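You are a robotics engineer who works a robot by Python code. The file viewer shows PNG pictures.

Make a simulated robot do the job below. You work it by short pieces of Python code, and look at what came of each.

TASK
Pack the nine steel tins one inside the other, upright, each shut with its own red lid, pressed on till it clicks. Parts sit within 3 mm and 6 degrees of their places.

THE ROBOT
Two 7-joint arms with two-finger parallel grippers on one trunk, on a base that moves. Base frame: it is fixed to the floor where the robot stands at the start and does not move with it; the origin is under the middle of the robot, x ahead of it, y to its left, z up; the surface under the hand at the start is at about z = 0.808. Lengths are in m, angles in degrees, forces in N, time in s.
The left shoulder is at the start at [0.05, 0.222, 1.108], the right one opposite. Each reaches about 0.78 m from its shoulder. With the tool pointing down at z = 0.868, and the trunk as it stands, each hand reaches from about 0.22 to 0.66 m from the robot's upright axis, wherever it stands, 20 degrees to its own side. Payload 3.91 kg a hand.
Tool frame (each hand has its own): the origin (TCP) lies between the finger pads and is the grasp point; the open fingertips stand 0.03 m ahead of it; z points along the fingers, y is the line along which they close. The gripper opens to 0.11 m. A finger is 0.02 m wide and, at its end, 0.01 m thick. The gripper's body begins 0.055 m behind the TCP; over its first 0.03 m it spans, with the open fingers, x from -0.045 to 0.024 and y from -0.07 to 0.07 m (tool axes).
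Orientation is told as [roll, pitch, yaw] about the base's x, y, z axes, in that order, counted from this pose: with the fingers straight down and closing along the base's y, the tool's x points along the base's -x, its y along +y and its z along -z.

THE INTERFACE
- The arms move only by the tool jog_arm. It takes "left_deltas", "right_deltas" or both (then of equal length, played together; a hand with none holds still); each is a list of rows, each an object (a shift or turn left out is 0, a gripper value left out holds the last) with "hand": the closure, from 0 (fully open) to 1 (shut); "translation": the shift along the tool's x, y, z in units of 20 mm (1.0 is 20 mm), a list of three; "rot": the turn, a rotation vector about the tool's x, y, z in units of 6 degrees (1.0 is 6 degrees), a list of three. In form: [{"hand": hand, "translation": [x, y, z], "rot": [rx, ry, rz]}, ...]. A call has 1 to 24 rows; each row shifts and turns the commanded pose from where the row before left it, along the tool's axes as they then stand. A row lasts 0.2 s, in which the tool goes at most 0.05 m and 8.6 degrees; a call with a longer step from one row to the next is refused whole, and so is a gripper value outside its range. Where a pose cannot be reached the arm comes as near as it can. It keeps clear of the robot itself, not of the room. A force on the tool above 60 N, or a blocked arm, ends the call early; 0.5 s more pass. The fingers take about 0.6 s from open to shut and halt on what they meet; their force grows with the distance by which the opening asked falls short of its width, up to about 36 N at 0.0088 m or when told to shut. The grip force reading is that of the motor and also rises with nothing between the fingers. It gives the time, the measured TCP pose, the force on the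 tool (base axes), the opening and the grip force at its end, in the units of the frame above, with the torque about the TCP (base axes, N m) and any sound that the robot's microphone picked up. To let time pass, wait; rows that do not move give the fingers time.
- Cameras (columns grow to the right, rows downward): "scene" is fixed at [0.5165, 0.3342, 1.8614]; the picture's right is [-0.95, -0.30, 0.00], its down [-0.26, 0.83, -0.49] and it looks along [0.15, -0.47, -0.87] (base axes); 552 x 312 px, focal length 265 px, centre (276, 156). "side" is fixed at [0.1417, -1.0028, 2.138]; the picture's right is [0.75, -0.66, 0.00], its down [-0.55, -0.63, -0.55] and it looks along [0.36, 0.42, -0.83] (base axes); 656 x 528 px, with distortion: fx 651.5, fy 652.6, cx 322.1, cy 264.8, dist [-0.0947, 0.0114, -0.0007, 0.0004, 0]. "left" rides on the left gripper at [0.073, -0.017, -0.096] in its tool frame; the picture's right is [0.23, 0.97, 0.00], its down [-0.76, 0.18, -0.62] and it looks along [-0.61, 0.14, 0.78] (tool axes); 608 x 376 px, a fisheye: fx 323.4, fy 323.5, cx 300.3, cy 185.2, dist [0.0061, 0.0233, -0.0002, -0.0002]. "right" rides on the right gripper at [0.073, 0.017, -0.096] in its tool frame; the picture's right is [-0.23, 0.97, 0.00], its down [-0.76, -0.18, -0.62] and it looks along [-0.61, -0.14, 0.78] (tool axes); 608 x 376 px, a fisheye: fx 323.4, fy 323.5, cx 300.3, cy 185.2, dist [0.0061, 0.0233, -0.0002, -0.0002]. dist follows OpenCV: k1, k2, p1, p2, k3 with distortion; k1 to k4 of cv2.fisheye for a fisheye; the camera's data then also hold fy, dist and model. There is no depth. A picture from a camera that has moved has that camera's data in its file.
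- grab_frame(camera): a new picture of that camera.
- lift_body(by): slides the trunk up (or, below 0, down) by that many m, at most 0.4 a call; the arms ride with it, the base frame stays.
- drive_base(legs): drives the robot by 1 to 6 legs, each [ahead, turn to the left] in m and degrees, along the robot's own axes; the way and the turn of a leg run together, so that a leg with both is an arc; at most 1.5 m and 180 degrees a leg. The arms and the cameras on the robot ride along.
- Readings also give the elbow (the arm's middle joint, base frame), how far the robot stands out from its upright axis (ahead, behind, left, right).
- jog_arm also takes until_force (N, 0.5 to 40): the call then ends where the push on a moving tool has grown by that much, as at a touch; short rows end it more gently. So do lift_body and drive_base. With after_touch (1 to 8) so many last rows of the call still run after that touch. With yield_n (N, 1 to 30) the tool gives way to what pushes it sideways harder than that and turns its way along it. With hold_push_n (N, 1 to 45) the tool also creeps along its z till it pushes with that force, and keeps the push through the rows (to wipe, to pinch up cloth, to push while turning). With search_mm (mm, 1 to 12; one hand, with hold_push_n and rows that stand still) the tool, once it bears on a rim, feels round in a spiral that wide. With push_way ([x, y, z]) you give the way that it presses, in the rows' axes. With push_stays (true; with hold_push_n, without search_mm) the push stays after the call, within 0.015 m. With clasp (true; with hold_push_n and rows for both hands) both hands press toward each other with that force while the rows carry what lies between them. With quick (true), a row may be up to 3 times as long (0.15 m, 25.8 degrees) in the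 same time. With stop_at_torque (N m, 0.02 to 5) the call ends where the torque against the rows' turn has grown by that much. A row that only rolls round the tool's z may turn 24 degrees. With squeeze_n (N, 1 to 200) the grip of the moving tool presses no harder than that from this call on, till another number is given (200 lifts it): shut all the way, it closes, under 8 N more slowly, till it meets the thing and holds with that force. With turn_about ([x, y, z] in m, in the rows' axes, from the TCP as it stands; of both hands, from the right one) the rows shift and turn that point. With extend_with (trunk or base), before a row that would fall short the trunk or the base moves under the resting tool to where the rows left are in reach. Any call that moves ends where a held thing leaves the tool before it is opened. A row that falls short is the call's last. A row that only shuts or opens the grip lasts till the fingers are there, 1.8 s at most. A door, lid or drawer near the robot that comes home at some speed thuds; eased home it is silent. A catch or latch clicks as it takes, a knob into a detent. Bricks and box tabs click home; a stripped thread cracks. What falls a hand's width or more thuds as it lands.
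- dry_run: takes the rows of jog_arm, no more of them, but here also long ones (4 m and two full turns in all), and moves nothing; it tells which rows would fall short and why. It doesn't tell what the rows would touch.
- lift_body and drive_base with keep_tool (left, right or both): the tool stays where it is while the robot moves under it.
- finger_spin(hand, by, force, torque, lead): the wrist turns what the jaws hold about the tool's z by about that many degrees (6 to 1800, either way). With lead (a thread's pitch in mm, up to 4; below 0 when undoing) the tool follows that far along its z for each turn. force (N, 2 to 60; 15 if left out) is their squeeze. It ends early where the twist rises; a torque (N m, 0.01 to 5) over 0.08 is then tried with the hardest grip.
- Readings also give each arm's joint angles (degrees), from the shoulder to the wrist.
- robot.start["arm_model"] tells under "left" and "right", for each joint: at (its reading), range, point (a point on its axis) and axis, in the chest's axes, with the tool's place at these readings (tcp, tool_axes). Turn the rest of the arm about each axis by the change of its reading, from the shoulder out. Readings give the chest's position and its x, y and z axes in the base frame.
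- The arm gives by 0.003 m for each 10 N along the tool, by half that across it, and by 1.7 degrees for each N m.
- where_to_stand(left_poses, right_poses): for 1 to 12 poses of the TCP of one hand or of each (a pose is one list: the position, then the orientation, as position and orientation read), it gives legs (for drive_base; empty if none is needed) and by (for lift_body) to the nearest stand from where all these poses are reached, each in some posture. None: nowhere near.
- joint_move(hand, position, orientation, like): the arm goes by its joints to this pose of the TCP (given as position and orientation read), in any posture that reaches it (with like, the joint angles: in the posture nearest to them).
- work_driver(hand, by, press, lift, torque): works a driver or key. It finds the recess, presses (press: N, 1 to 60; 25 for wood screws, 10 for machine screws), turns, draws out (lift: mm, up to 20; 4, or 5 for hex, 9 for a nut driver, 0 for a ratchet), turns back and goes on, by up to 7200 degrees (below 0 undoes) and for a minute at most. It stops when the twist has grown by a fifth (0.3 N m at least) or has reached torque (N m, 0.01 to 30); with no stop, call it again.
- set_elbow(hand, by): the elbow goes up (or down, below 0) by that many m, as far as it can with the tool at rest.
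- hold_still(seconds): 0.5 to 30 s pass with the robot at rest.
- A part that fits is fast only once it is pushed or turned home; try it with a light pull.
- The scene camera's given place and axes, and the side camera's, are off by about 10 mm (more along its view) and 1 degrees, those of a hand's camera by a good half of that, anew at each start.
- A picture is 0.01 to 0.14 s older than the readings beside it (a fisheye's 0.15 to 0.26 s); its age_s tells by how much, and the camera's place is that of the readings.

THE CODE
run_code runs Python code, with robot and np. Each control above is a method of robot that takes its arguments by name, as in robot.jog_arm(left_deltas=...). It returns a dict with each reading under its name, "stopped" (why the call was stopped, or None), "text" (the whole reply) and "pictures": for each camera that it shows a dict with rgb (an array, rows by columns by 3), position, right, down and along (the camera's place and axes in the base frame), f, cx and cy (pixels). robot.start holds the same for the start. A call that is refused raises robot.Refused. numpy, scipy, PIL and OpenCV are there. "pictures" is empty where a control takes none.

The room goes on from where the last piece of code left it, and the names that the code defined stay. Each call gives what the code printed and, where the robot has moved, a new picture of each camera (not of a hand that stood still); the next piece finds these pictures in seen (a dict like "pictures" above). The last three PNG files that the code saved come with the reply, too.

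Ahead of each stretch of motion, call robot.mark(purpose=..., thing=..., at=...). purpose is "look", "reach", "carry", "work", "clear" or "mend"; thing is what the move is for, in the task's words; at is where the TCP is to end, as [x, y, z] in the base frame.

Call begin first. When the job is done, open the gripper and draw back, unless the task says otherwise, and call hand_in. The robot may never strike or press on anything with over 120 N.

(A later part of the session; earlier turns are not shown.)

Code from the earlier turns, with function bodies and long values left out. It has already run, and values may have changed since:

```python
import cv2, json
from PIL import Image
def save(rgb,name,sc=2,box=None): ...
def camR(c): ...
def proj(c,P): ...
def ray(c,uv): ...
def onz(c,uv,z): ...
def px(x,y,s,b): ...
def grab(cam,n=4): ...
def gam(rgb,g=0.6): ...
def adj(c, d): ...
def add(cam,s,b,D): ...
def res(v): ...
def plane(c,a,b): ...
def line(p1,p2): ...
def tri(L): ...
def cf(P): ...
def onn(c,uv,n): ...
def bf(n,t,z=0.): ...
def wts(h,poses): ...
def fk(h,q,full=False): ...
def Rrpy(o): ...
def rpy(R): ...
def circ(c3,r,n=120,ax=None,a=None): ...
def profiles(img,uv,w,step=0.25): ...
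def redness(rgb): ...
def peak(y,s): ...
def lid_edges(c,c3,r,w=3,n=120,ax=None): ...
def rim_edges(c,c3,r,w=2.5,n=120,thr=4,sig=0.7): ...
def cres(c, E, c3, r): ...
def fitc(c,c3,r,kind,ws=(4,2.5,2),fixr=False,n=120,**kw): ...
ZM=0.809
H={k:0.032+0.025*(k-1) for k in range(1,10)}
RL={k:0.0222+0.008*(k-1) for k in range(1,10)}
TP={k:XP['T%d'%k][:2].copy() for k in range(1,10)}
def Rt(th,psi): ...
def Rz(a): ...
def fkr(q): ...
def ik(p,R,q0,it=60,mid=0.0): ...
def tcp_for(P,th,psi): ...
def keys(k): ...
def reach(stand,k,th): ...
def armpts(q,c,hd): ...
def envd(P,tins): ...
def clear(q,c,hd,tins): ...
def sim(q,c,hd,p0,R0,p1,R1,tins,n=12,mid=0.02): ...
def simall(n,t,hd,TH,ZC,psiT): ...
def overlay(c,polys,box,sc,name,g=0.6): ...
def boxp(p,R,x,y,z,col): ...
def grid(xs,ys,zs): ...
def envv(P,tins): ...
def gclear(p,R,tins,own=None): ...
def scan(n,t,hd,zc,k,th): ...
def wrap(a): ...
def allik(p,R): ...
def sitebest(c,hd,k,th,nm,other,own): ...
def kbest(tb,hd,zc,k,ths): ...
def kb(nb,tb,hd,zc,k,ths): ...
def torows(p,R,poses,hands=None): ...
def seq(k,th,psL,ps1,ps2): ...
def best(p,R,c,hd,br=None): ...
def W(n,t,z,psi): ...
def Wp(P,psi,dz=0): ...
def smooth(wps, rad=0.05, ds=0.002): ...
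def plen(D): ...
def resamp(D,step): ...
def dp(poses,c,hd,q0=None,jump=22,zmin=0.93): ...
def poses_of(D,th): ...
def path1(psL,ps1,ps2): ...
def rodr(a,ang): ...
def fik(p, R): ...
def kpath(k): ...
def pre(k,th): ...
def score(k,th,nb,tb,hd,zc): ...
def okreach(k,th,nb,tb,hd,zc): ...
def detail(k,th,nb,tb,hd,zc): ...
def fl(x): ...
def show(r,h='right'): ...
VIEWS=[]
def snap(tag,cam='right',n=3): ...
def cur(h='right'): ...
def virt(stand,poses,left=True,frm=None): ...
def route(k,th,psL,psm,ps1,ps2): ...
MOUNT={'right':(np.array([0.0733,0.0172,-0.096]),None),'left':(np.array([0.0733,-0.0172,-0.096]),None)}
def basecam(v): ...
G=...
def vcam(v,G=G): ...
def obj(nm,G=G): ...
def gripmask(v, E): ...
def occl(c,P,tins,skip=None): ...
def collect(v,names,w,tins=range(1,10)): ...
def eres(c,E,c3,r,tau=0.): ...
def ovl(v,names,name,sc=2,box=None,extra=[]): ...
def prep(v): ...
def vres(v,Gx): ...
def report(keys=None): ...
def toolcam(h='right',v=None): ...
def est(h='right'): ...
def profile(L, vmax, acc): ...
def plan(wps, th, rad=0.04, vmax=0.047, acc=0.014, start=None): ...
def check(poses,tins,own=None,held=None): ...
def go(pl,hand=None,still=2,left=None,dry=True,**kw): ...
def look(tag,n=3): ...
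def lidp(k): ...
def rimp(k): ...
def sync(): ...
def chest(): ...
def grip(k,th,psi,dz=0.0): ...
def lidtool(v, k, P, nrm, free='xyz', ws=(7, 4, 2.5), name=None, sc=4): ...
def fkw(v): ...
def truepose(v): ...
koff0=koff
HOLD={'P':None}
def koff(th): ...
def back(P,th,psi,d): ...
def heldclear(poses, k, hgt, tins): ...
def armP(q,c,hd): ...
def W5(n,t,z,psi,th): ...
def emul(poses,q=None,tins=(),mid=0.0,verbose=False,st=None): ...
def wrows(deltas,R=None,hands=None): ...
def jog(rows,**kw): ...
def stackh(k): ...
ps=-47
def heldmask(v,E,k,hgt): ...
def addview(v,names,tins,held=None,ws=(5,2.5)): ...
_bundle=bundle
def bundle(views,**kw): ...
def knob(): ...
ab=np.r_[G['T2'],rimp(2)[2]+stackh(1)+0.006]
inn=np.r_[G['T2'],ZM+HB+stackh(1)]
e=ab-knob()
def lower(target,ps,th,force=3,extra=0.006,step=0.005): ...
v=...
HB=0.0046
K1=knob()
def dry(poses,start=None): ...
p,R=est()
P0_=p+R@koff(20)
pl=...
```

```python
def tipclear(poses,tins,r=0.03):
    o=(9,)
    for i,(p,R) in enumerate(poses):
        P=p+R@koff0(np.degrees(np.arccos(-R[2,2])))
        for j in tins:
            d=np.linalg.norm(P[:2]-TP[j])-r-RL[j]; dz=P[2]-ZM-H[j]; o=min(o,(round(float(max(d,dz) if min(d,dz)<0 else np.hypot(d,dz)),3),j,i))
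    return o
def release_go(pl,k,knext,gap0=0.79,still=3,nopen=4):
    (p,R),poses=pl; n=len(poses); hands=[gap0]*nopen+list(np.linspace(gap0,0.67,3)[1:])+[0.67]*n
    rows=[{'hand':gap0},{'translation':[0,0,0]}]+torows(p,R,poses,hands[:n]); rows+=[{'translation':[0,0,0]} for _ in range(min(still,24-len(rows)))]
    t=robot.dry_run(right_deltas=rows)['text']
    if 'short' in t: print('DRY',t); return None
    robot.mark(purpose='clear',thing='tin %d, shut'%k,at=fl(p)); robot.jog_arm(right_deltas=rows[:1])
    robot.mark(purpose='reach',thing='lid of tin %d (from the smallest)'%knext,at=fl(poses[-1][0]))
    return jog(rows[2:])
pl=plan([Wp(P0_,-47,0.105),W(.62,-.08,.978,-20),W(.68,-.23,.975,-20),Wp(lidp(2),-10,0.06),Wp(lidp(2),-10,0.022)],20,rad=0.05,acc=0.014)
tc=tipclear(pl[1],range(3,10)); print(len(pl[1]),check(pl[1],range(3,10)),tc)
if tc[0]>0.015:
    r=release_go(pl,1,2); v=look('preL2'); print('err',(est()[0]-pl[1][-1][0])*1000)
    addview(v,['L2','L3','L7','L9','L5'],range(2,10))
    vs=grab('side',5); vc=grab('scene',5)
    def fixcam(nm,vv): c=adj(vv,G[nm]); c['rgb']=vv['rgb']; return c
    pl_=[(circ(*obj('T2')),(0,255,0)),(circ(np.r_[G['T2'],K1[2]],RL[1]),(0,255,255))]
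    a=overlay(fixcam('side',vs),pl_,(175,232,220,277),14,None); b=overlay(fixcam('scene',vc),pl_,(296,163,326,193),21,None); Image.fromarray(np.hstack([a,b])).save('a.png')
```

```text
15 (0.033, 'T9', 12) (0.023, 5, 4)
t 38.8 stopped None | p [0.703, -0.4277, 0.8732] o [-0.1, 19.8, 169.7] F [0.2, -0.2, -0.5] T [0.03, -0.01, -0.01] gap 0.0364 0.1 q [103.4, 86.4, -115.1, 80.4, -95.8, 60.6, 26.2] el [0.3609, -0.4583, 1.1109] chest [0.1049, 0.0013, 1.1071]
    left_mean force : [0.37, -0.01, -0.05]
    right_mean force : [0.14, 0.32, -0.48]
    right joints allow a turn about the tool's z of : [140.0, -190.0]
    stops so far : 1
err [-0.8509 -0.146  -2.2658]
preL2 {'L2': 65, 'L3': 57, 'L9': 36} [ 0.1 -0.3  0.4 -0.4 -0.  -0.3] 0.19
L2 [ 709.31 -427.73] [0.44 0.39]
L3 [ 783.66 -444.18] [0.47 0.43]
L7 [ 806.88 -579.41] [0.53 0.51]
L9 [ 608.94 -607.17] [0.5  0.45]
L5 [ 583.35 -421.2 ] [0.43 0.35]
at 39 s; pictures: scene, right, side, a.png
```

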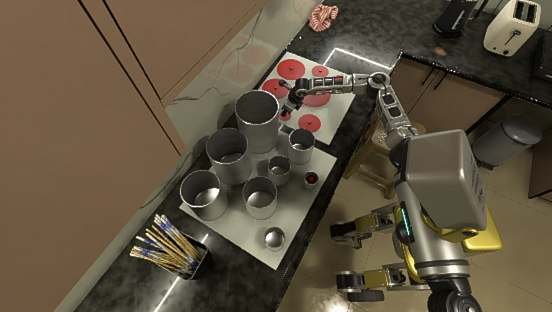

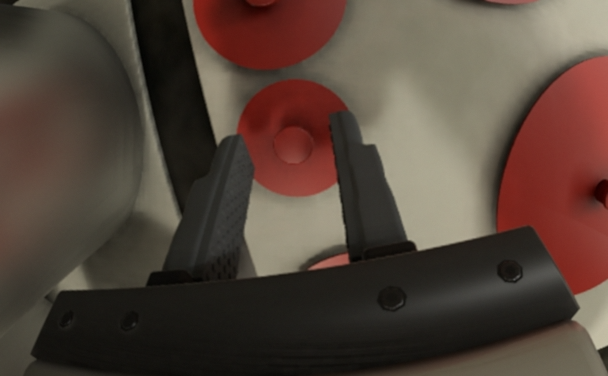

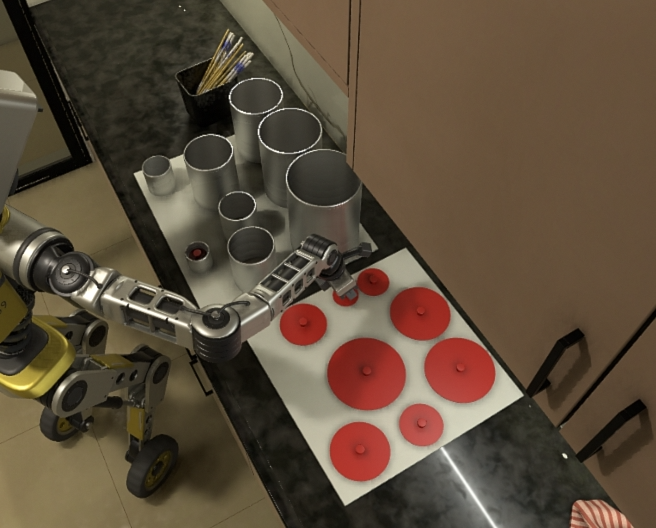

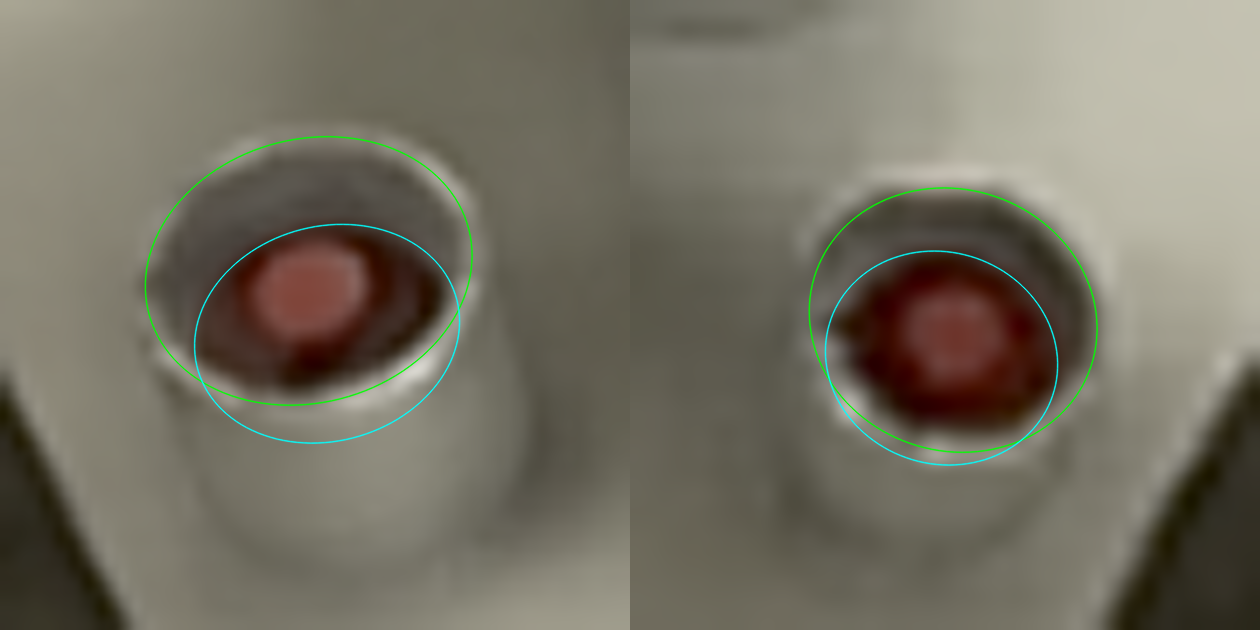

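```python
def grip(k,th,psi,dz=0.0):
    HOLD['P']=None
    pl=plan([Wp(lidp(k),psi,dz)],th,acc=0.006,vmax=0.014); (p,R),poses=pl
    rows=torows(p,R,poses)+[{'translation':[0,0,0]},{'translation':[0,0,0]},{'hand':1.0},{'translation':[0,0,0]}]
    robot.mark(purpose='reach',thing='lid of tin %d (from the smallest)'%k,at=fl(poses[-1][0]))
    r=jog(rows); v=look('gripL%d'%k); p,R=est(); up=R.T@[0,0,1.]
    o=lidtool(v,k,koff0(th),up,name='a.png'); print('err',(p-poses[-1][0])*1000,'lid in tool',o[0]*1000,'planned',koff0(th)*1000,o[2:],'world',(p+R@o[0]-lidp(k))*1000)
    HOLD['P']=o[0]; HOLD['up']=up; return v
v=grip(2,20,-10)
```

```text
t 40.5 stopped None | p [0.7054, -0.4268, 0.8545] o [-0.2, 19.8, 170.2] F [1.1, -0.2, 0.2] T [0.03, 0.03, 0.0] gap 0.0166 36.1 q [100.8, 85.4, -116.2, 79.3, -94.8, 56.9, 25.9] el [0.3673, -0.4557, 1.1102] chest [0.1049, 0.0013, 1.1071]
    left_mean force : [0.03, 0.29, -0.04]
    right_mean force : [0.22, 0.07, 0.04]
    right joints allow a turn about the tool's z of : [140.0, -190.0]
    stops so far : 1
err [1.16   0.0362 1.5374] lid in tool [-6.7223  0.1676 34.6693] planned [-5.9856  0.     33.5895] (90, np.float64(0.17781574315620274)) world [0.7026 0.0513 0.25  ]
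at 41 s; pictures: scene, right, side, a.png
```

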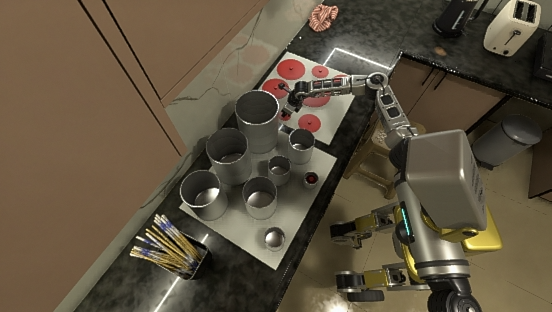

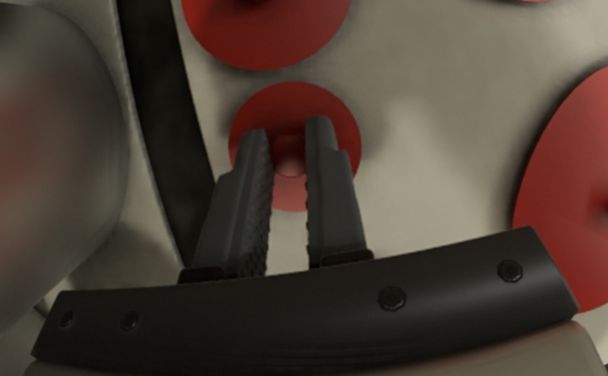

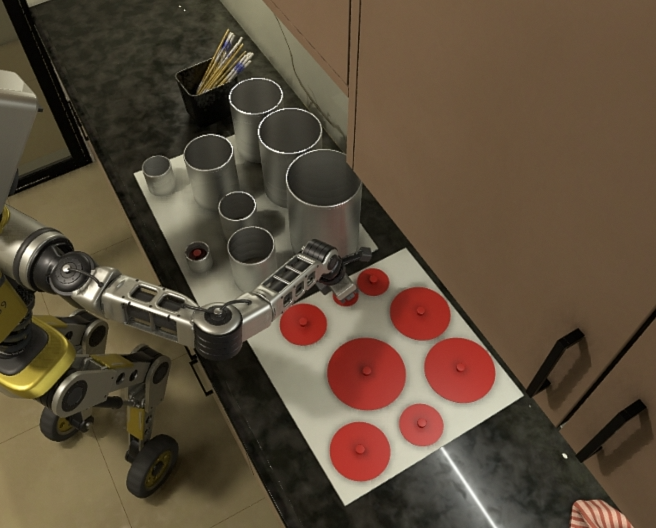

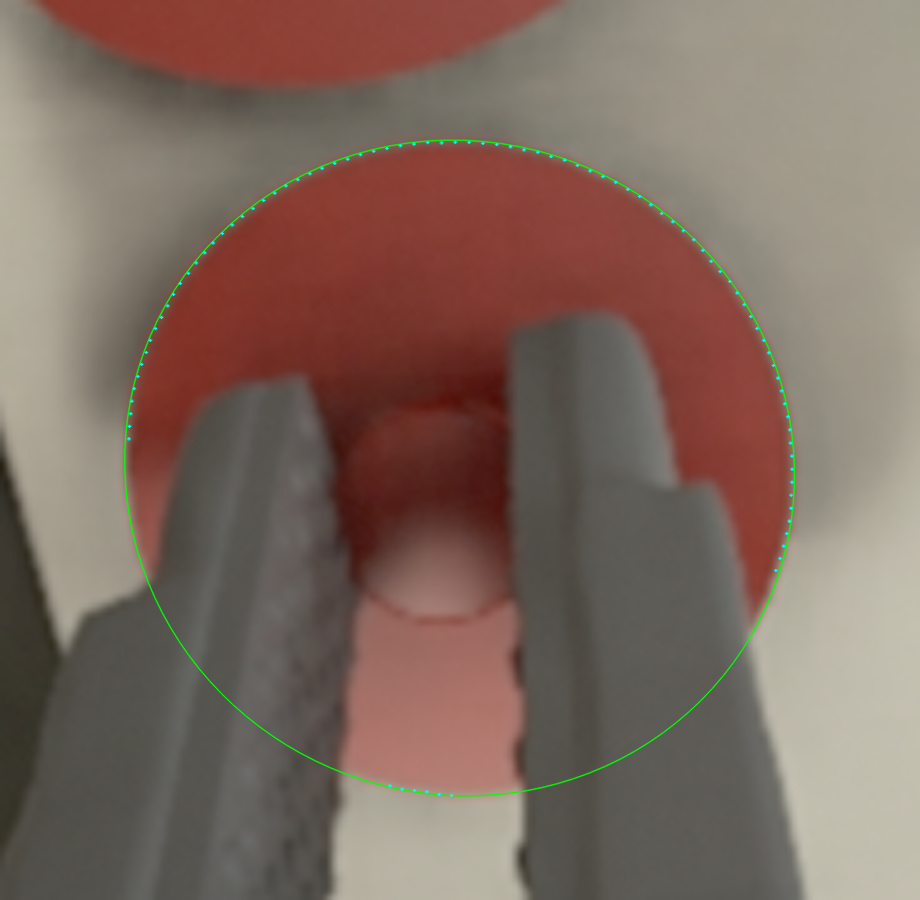

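```python
def knobcheck(k,name='a.png',zl=None):
    # overlay: rim of tin k+1, and lid k with its knob where they would be if centred
    out=[]; zl=rimp(k)[2]+0.0022+0.004 if zl is None else zl; c3=np.r_[G['T%d'%(k+1)],zl]
    for nm in ('side','scene'):
        c=fixcam(nm,grab(nm,6)); pl_=[(circ(*obj('T%d'%(k+1))),(0,255,0)),(circ(c3,RL[k]),(0,255,255)),(circ(c3+[0,0,.0135],.0093),(255,255,0))]
        uv=proj(c,circ(rimp(k+1),RL[k+1]+0.012)); m=uv.mean(0); h=int(np.ptp(uv,axis=0).max()/2)+1; b=(int(m[0])-h,int(m[1])-h,int(m[0])+h,int(m[1])+h)
        out.append(cv2.resize(overlay(c,pl_,b,max(1,int(round(700/(2*h)))),None),(700,700)))
    Image.fromarray(np.hstack(out)).save(name)
knobcheck(1)
tg=rimp(2)+[0,0,0.0025]
pl=plan([Wp(lidp(2),-10,0.07),W(.68,-.23,.985,-20),W(.61,-.09,.99,-25),Wp(tg,-40,0.10),Wp(tg,-40,0.014)],20,rad=0.05,acc=0.012)
print(len(pl[1]),check(pl[1],range(3,10)),heldclear(pl[1],2,0.011,range(3,10)),emul(pl[1],tins=range(2,10)),dry(pl[1]))
```

```text
15 (0.033, 'T9', 0) (0.026, 5, 10) (array([ 105.,   57., -108.,  137., -102.,   95.,  139.]), (0.068, 'T9', 0), (6, 'j4', 13), 96, np.float64(0.0001)) every row is in reach
at 41 s; pictures: scene, side, a.png
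```

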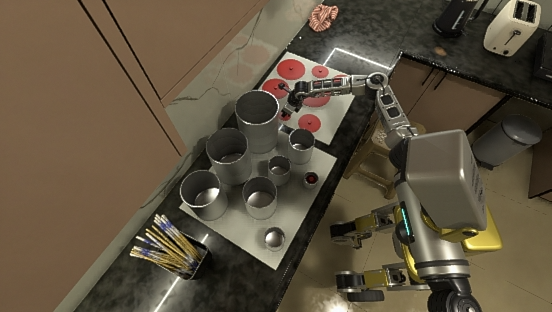

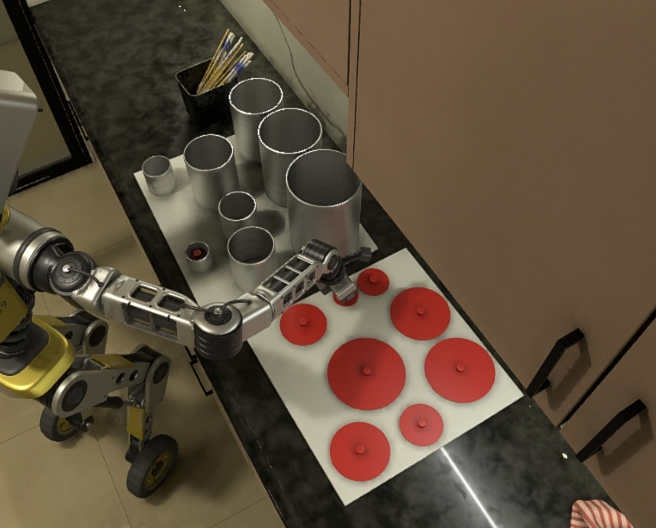

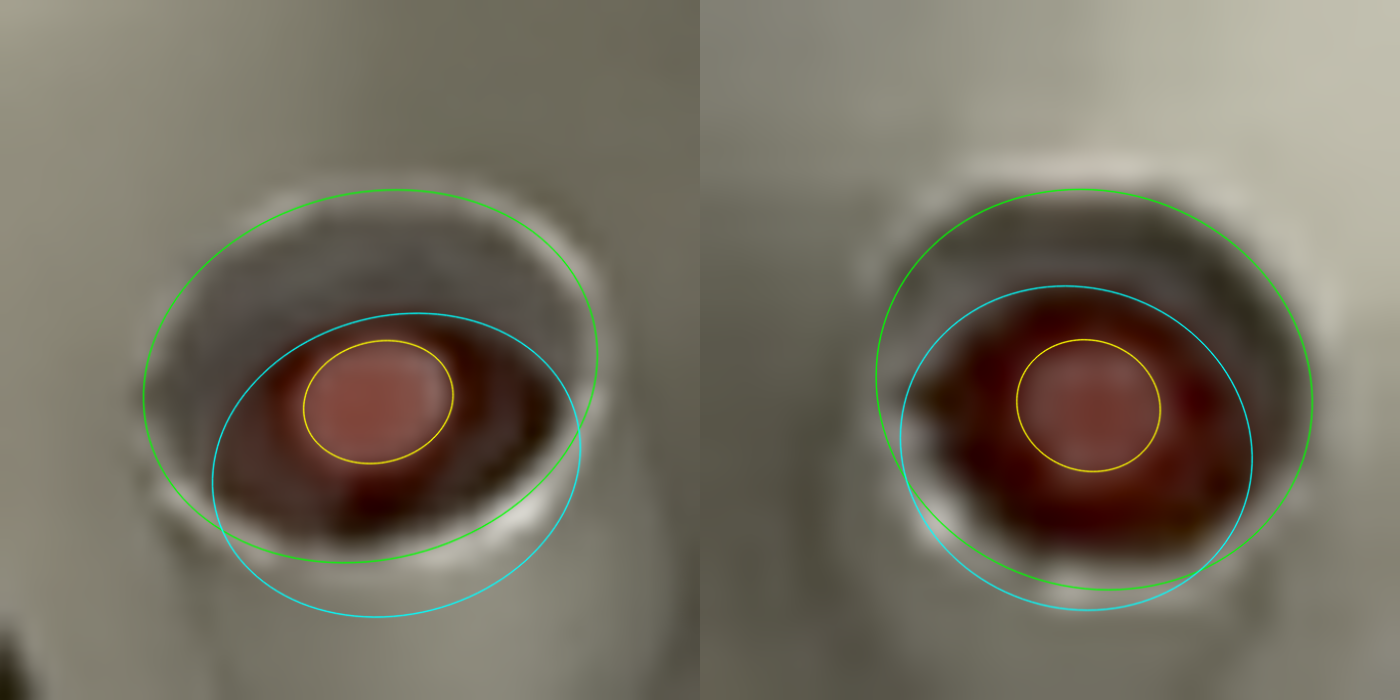

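```python
def press(k,force=14,extra=0.008):
    tg=rimp(k)+[0,0,0.0027]; p,R=est(); e=tg-knob(); print('hover error',e*1000,'level',np.degrees(np.arccos(HOLD['up']@(R.T@[0,0,1.]))))
    if np.linalg.norm(e[:2])>0.006 or e[2]>-0.0095: print('not pressed'); return None
    n=int(np.ceil((-e[2]+extra-0.003)/0.002)); d=[[e[0]*.6,e[1]*.6,-.001],[e[0]*.4,e[1]*.4,-.002]]+[[0,0,-.002]]*n
    robot.mark(purpose='work',thing='lid of tin %d (from the smallest)'%k,at=fl(p+e))
    r=jog(wrows(d),until_force=force); v=look('press%d'%k); print('lid - target',(knob()-tg)*1000,'heard',r.get('heard')); return r
robot.mark(purpose='carry',thing='lid of tin 2 (from the smallest)',at=fl(pl[1][-1][0]))
r=go(pl,still=2); v=look('hovT2'); r=press(2)
```

```text
t 44.0 stopped None | p [0.4982, -0.1191, 0.9182] o [0.0, 19.9, 140.0] F [0.7, 0.9, 0.2] T [-0.01, 0.02, 0.0] gap 0.0166 36.0 q [106.2, 56.7, -110.8, 137.3, -102.3, 93.7, 139.3] el [0.4698, -0.3587, 1.1545] chest [0.1059, -0.0002, 1.1091]
    left_mean force : [0.15, -0.09, 0.14]
    right_mean force : [0.31, 0.18, -0.72]
    right joints allow a turn about the tool's z of : [30.0, -310.0]
    stops so far : 1
hover error [  1.1042   0.7558 -12.5799] level 0.15676220836549226
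t 46.5 stopped stopped in row 10 (right hand): the force on the tool changed by as much as was asked; the commanded pose now lies on the row's line, as far along as the tool got | p [0.5014, -0.1157, 0.9089] o [-0.6, 20.3, 139.7] F [0.0, -0.5, 3.1] T [0.03, -0.01, -0.04] gap 0.0166 36.2 q [104.4, 55.7, -111.2, 136.7, -104.8, 93.2, 140.3] el [0.4751, -0.3584, 1.149] chest [0.1058, -0.0002, 1.109]
    right joints allow a turn about the tool's z of : [30.0, -310.0]
    stops so far : 1
    stopped in row 10 (right hand) : the force on the tool changed by as much as was asked; the commanded pose now lies on the row's line, as far along as the tool got
lid - target [1.9516 2.5119 4.1421] heard None
at 46 s; pictures: scene, right, side
```

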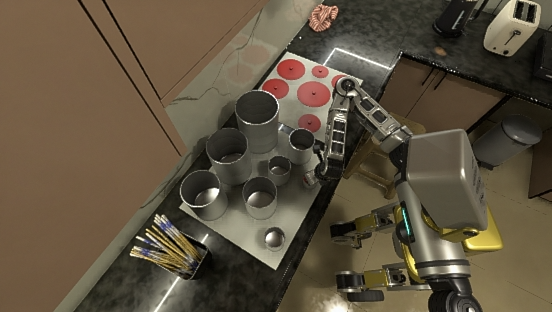

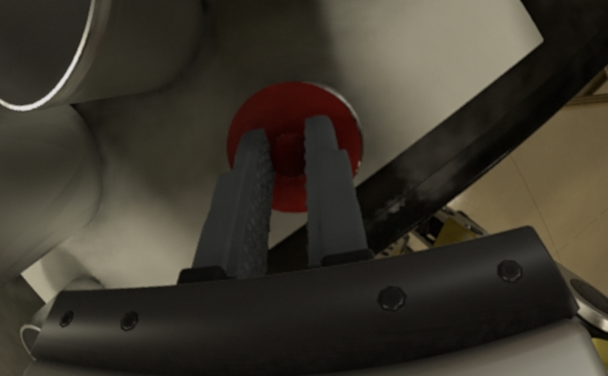

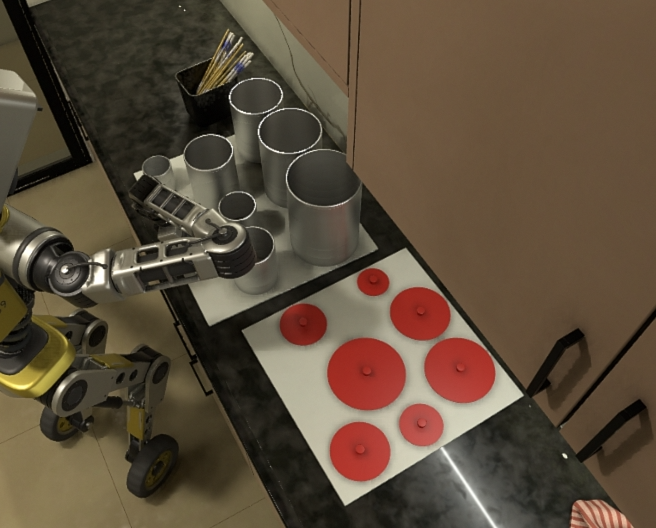

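```python
v=VIEWS[-1]; vh=VIEWS[-2]
for vv in (vh,v):
    vv['E']={}; p=0.5*(vv['tcp']+vv['position']-vv['Rt']@MOUNT['right'][0]); print(vv['tag'],lidtool(vv,2,HOLD['P'],HOLD['up'],'xyzt'),HOLD['P'],HOLD['up'])
ex=[(circ(np.r_[G['T2'],ZM+0.001],0.0295),(255,255,0)),(circ(rimp(2),0.030),(0,255,255))]
a=ovl(vh,[],None,5,(215,65,385,235),ex); b=ovl(v,[],None,5,(215,65,385,235),ex); Image.fromarray(np.hstack([a,b])).save('a.png')
ovl(v,['T4','T6','T3'],'b.png',3,(0,0,400,376))
c=fixcam('scene',grab('scene',6)); overlay(c,[(circ(rimp(2),0.030),(0,255,255)),(circ(np.r_[G['T2'],ZM+0.001],0.0295),(255,255,0))],(290,158,340,200),16,'c.png');
```

```text
hovT2 (array([-0.0067,  0.0001,  0.0348]), array([ 0.345 , -0.01  , -0.9386]), 90, np.float64(0.22770723893738062)) [-0.0067  0.0002  0.0347] [ 0.3385 -0.0021 -0.941 ]
press2 (array([-0.0066, -0.0001,  0.034 ]), array([ 0.3327,  0.0266, -0.9426]), 91, np.float64(0.27485787842065407)) [-0.0067  0.0002  0.0347] [ 0.3385 -0.0021 -0.941 ]
at 46 s; pictures: a.png, b.png, c.png
```

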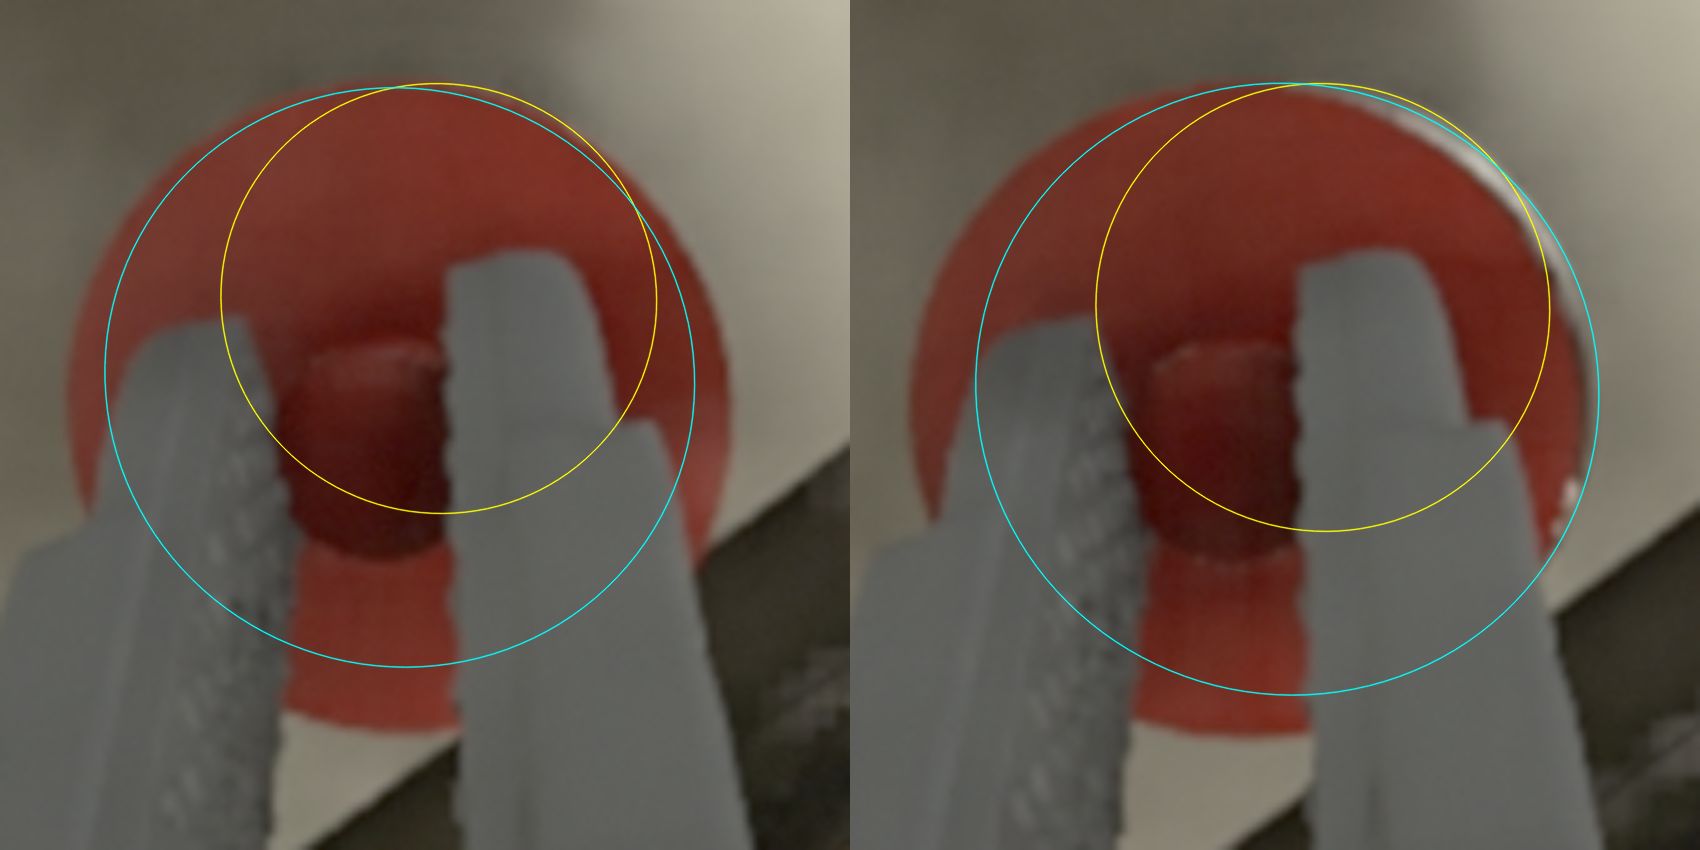

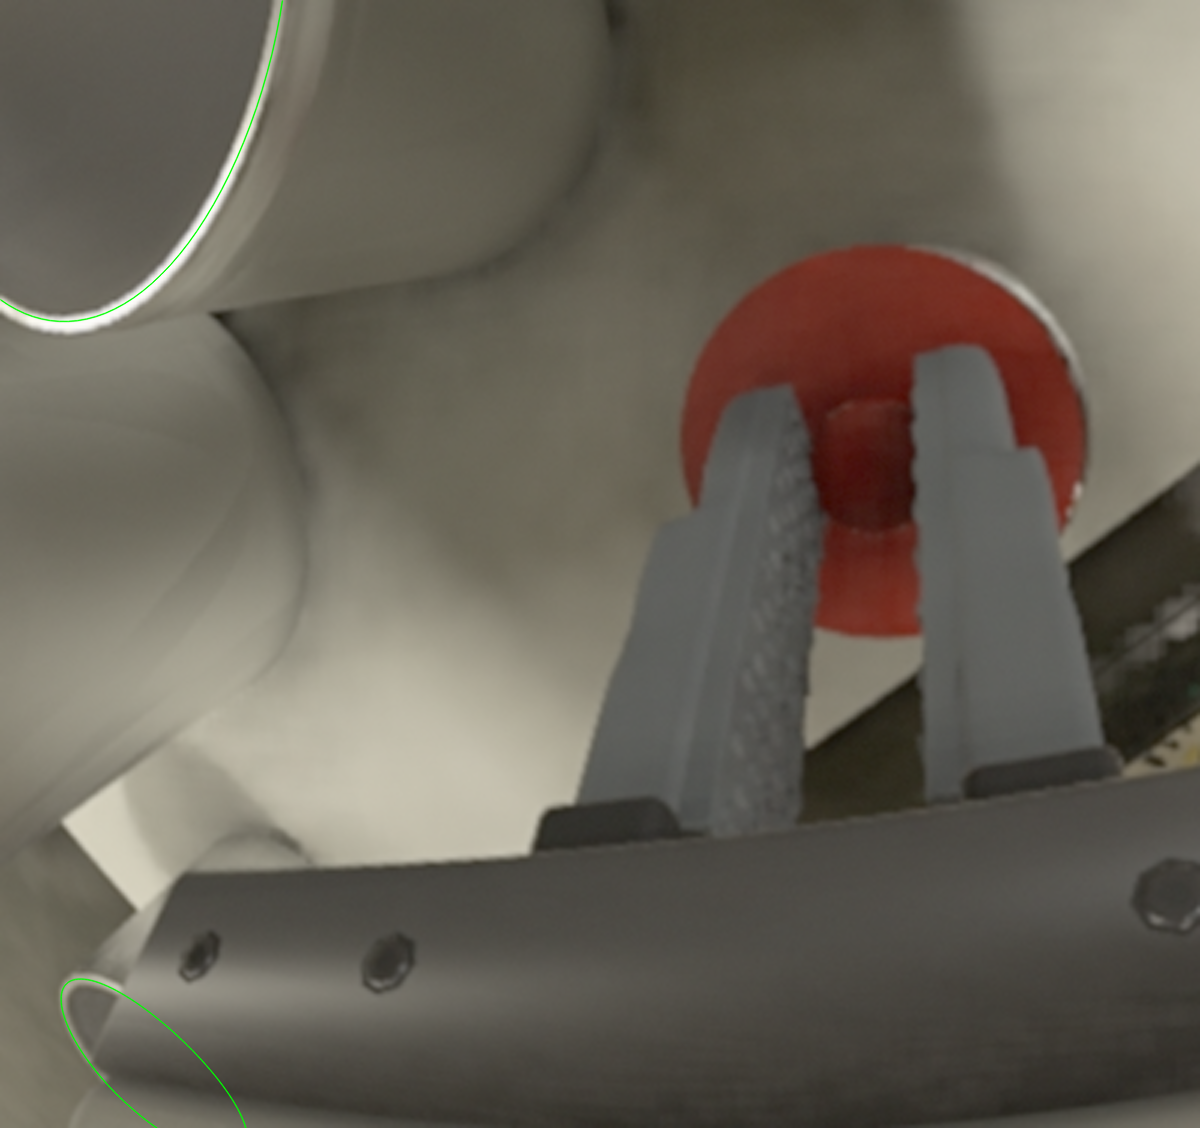

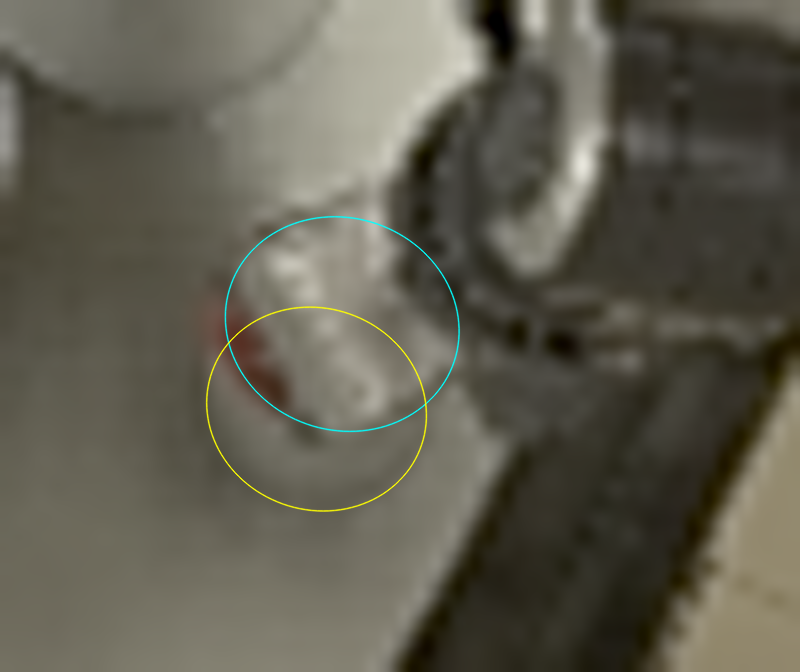

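```python
tg=rimp(2)+[0,0,0.0027]; e=tg-knob(); print(e*1000)
robot.mark(purpose='mend',thing='lid of tin 2 (from the smallest)',at=fl(est()[0]+e))
r=jog(wrows([[0,0,0.003],[e[0]*.5,e[1]*.5,0.001],[e[0]*.5,e[1]*.5,0],[0,0,0],[0,0,0]])); v=look('hovT2b'); print((knob()-tg)*1000)
```

```text
[-1.9516 -2.5119 -4.1421]
t 47.5 stopped None | p [0.4985, -0.1185, 0.9115] o [-0.1, 20.2, 139.9] F [0.0, -0.7, 0.1] T [0.03, 0.02, -0.03] gap 0.0166 35.7 q [104.7, 56.5, -111.0, 137.1, -104.0, 93.5, 139.7] el [0.4698, -0.358, 1.1486] chest [0.1059, -0.0003, 1.1091]
    left_mean force : [-0.32, 0.02, 0.22]
    right_mean force : [-0.34, 0.38, 0.29]
    right joints allow a turn about the tool's z of : [30.0, -310.0]
    stops so far : 1
[-0.2216 -0.2141  6.4317]
at 48 s; pictures: scene, right, side
```

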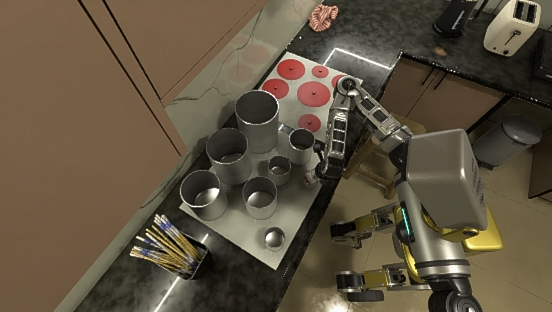

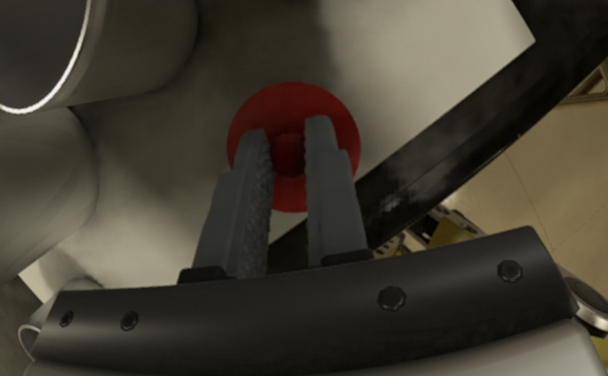

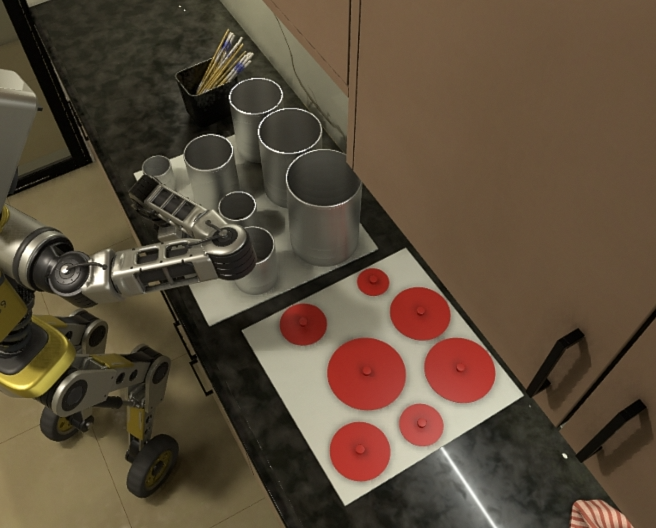

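```python
robot.mark(purpose='work',thing='lid of tin 2 (from the smallest)',at=fl(est()[0]+tg-knob()))
r=jog(wrows([[0,0,-0.001]]*9),until_force=2.5); v=look('touchT2'); print((knob()-tg)*1000)
for vv in VIEWS[-4:]: print(vv['tag'],vv['tcp'],vv['position']-vv['Rt']@MOUNT['right'][0],fkw(vv)[0],rpy(fkw(vv)[1]).round(2),vv['q'])
```

```text
t 49.6 stopped stopped in row 8 (right hand): the force on the tool changed by as much as was asked; the commanded pose now lies on the row's line, as far along as the tool got | p [0.5012, -0.1197, 0.9068] o [0.0, 20.2, 139.9] F [-0.6, -0.1, 1.4] T [-0.02, 0.01, 0.04] gap 0.0166 35.7 q [104.0, 56.6, -111.3, 137.0, -104.9, 93.2, 139.7] el [0.4686, -0.3609, 1.1431] chest [0.1058, -0.0003, 1.1091]
    right joints allow a turn about the tool's z of : [30.0, -310.0]
    stops so far : 1
    stopped in row 8 (right hand) : the force on the tool changed by as much as was asked; the commanded pose now lies on the row's line, as far along as the tool got
[ 0.9043 -1.6129  1.7462]
hovT2 [ 0.4982 -0.1191  0.9182] [ 0.4983 -0.1188  0.916 ] [ 0.4985 -0.1195  0.9173] [ -0.04  19.86 139.86] [ 106.2   56.7 -110.8  137.3 -102.3   93.7  139.3]
press2 [ 0.5014 -0.1157  0.9089] [ 0.5002 -0.1155  0.9084] [ 0.5016 -0.1162  0.9085] [ -0.57  20.51 139.69] [ 104.4   55.7 -111.2  136.7 -104.8   93.2  140.3]
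hovT2b [ 0.4985 -0.1185  0.9115] [ 0.4993 -0.1183  0.9103] [ 0.4994 -0.1196  0.9103] [ -0.06  20.13 139.83] [ 104.7   56.5 -111.   137.1 -104.    93.5  139.7]
touchT2 [ 0.5012 -0.1197  0.9068] [ 0.4989 -0.1195  0.9057] [ 0.4998 -0.1204  0.9062] [ -0.03  20.14 139.86] [ 104.    56.6 -111.3  137.  -104.9   93.2  139.7]
at 50 s; pictures: scene, right, side
```

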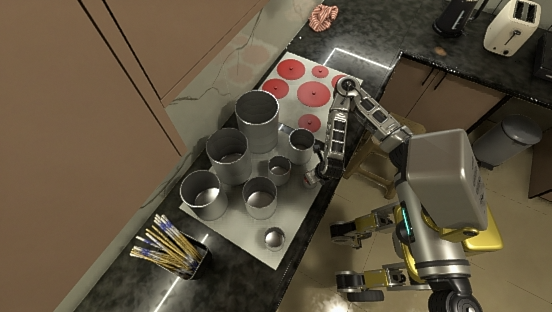

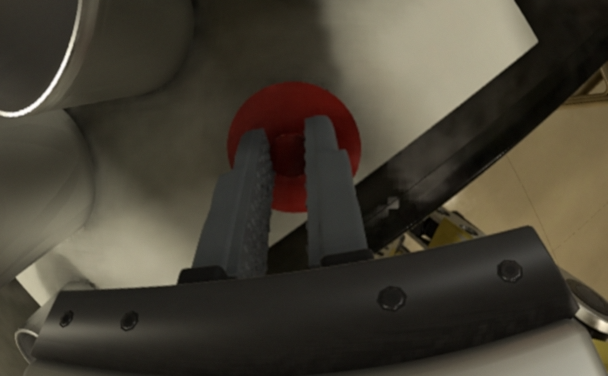

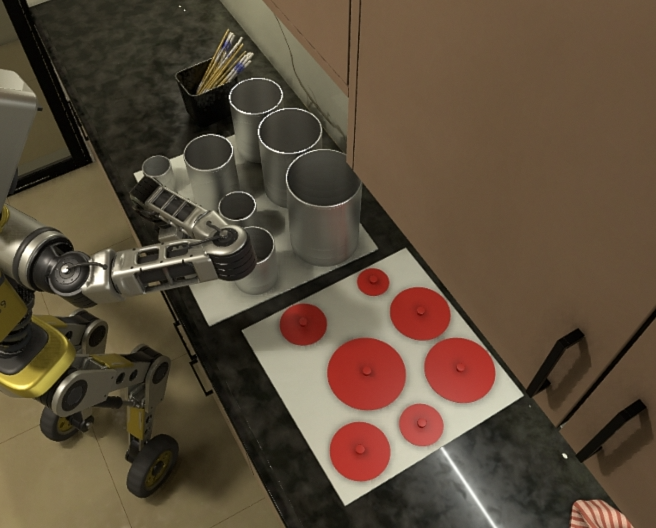

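```python
r=jog(wrows([[0,0,-0.0015]]*9),until_force=15); v=look('press2b'); print((knob()-tg)*1000,r.get('heard'))
vv=v; print(vv['tag'],vv['tcp'],vv['position']-vv['Rt']@MOUNT['right'][0],fkw(vv)[0],rpy(fkw(vv)[1]).round(2),vv['q'])
```

```text
t 51.6 stopped stopped in row 7 (right hand): the force on the tool changed by as much as was asked; the commanded pose now lies on the row's line, as far along as the tool got | p [0.4994, -0.1188, 0.9043] o [-0.1, 20.2, 139.8] F [0.2, 0.4, 2.0] T [-0.03, -0.04, -0.02] gap 0.0166 36.1 q [103.5, 56.5, -111.2, 137.0, -105.4, 93.2, 139.9] el [0.4741, -0.3594, 1.1435] chest [0.1057, -0.0002, 1.1089]
    right joints allow a turn about the tool's z of : [30.0, -310.0]
    heard : snap
    stops so far : 1
    stopped in row 7 (right hand) : the force on the tool changed by as much as was asked; the commanded pose now lies on the row's line, as far along as the tool got
[-0.3166 -0.3941 -0.5351] snap
press2b [ 0.4994 -0.1188  0.9043] [ 0.4981 -0.1181  0.9036] [ 0.4997 -0.1198  0.9043] [ -0.13  20.23 139.86] [ 103.5   56.5 -111.2  137.  -105.4   93.2  139.9]
at 52 s; pictures: scene, side
```

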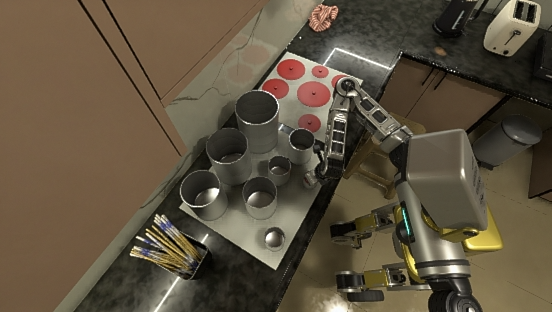

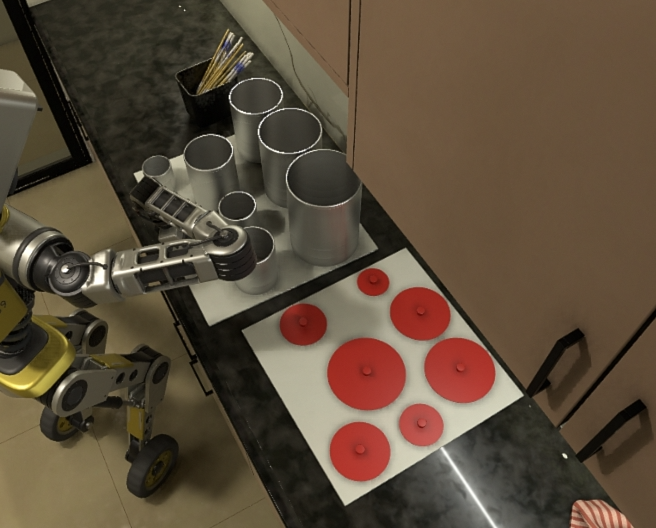

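```python
def stackh(k): return rimp(k)[2]+0.0025-ZM
def ab_(k): return np.r_[G['T%d'%(k+1)],rimp(k+1)[2]+0.001+stackh(k)+0.007]
def in_(k): return np.r_[G['T%d'%(k+1)],ZM+0.004+stackh(k)]
ab=ab_(2); inn=in_(2); K=knob(); ps=-20
pl=plan([Wp(np.r_[K[:2],ab[2]+0.015],-40),W(.51,.13,ab[2]+0.018,-30),Wp(ab,ps,0.018),Wp(ab,ps)],20,rad=[0.05,0.05,0.018],acc=0.011,vmax=0.04)
full=pl[1]+[tcp_for((ab+inn)/2,20,ps),tcp_for(inn,20,ps)]
hc=heldclear(pl[1],2,stackh(2),range(3,10)); print(len(pl[1]),check(full,range(4,10)),hc,emul(full,tins=range(3,10)),dry(full))
robot.mark(purpose='carry',thing='tin 2, shut, with tin 1 inside',at=fl(full[-1][0]))
r=go(pl,still=2); v=look('abT3'); print('err',(ab-knob())*1000)
v['E']={}; ovl(v,['T3','T6','T4','T7'],'a.png',2)
vl=grab('left'); save(gam(vl['rgb'][::-1,::-1]),'b.png',4,(250,80,520,290))
```

```text
13 (0.061, 'T6', 14) (0.007, 3, 12) (array([  99.,    5., -105.,   83.,  -97.,   86.,  117.]), (0.123, 'T6', 14), (6, 'j4', 0), 57, np.float64(0.0)) every row is in reach
t 54.7 stopped None | p [0.567, 0.1565, 0.9944] o [0.3, 20.0, 159.9] F [0.5, -0.8, 0.1] T [0.02, -0.01, -0.01] gap 0.0166 36.3 q [106.1, 6.2, -98.9, 81.6, -91.4, 93.6, 113.3] el [0.5006, -0.1104, 1.1914] chest [0.1063, -0.0004, 1.111]
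    left_mean force : [0.14, -0.38, 0.13]
    right_mean force : [-0.25, 0.72, -0.84]
    right joints allow a turn about the tool's z of : [60.0, -280.0]
    stops so far : 1
err [-0.6187  1.2354  1.7671]
at 55 s; pictures: scene, right, side, a.png, b.png
```

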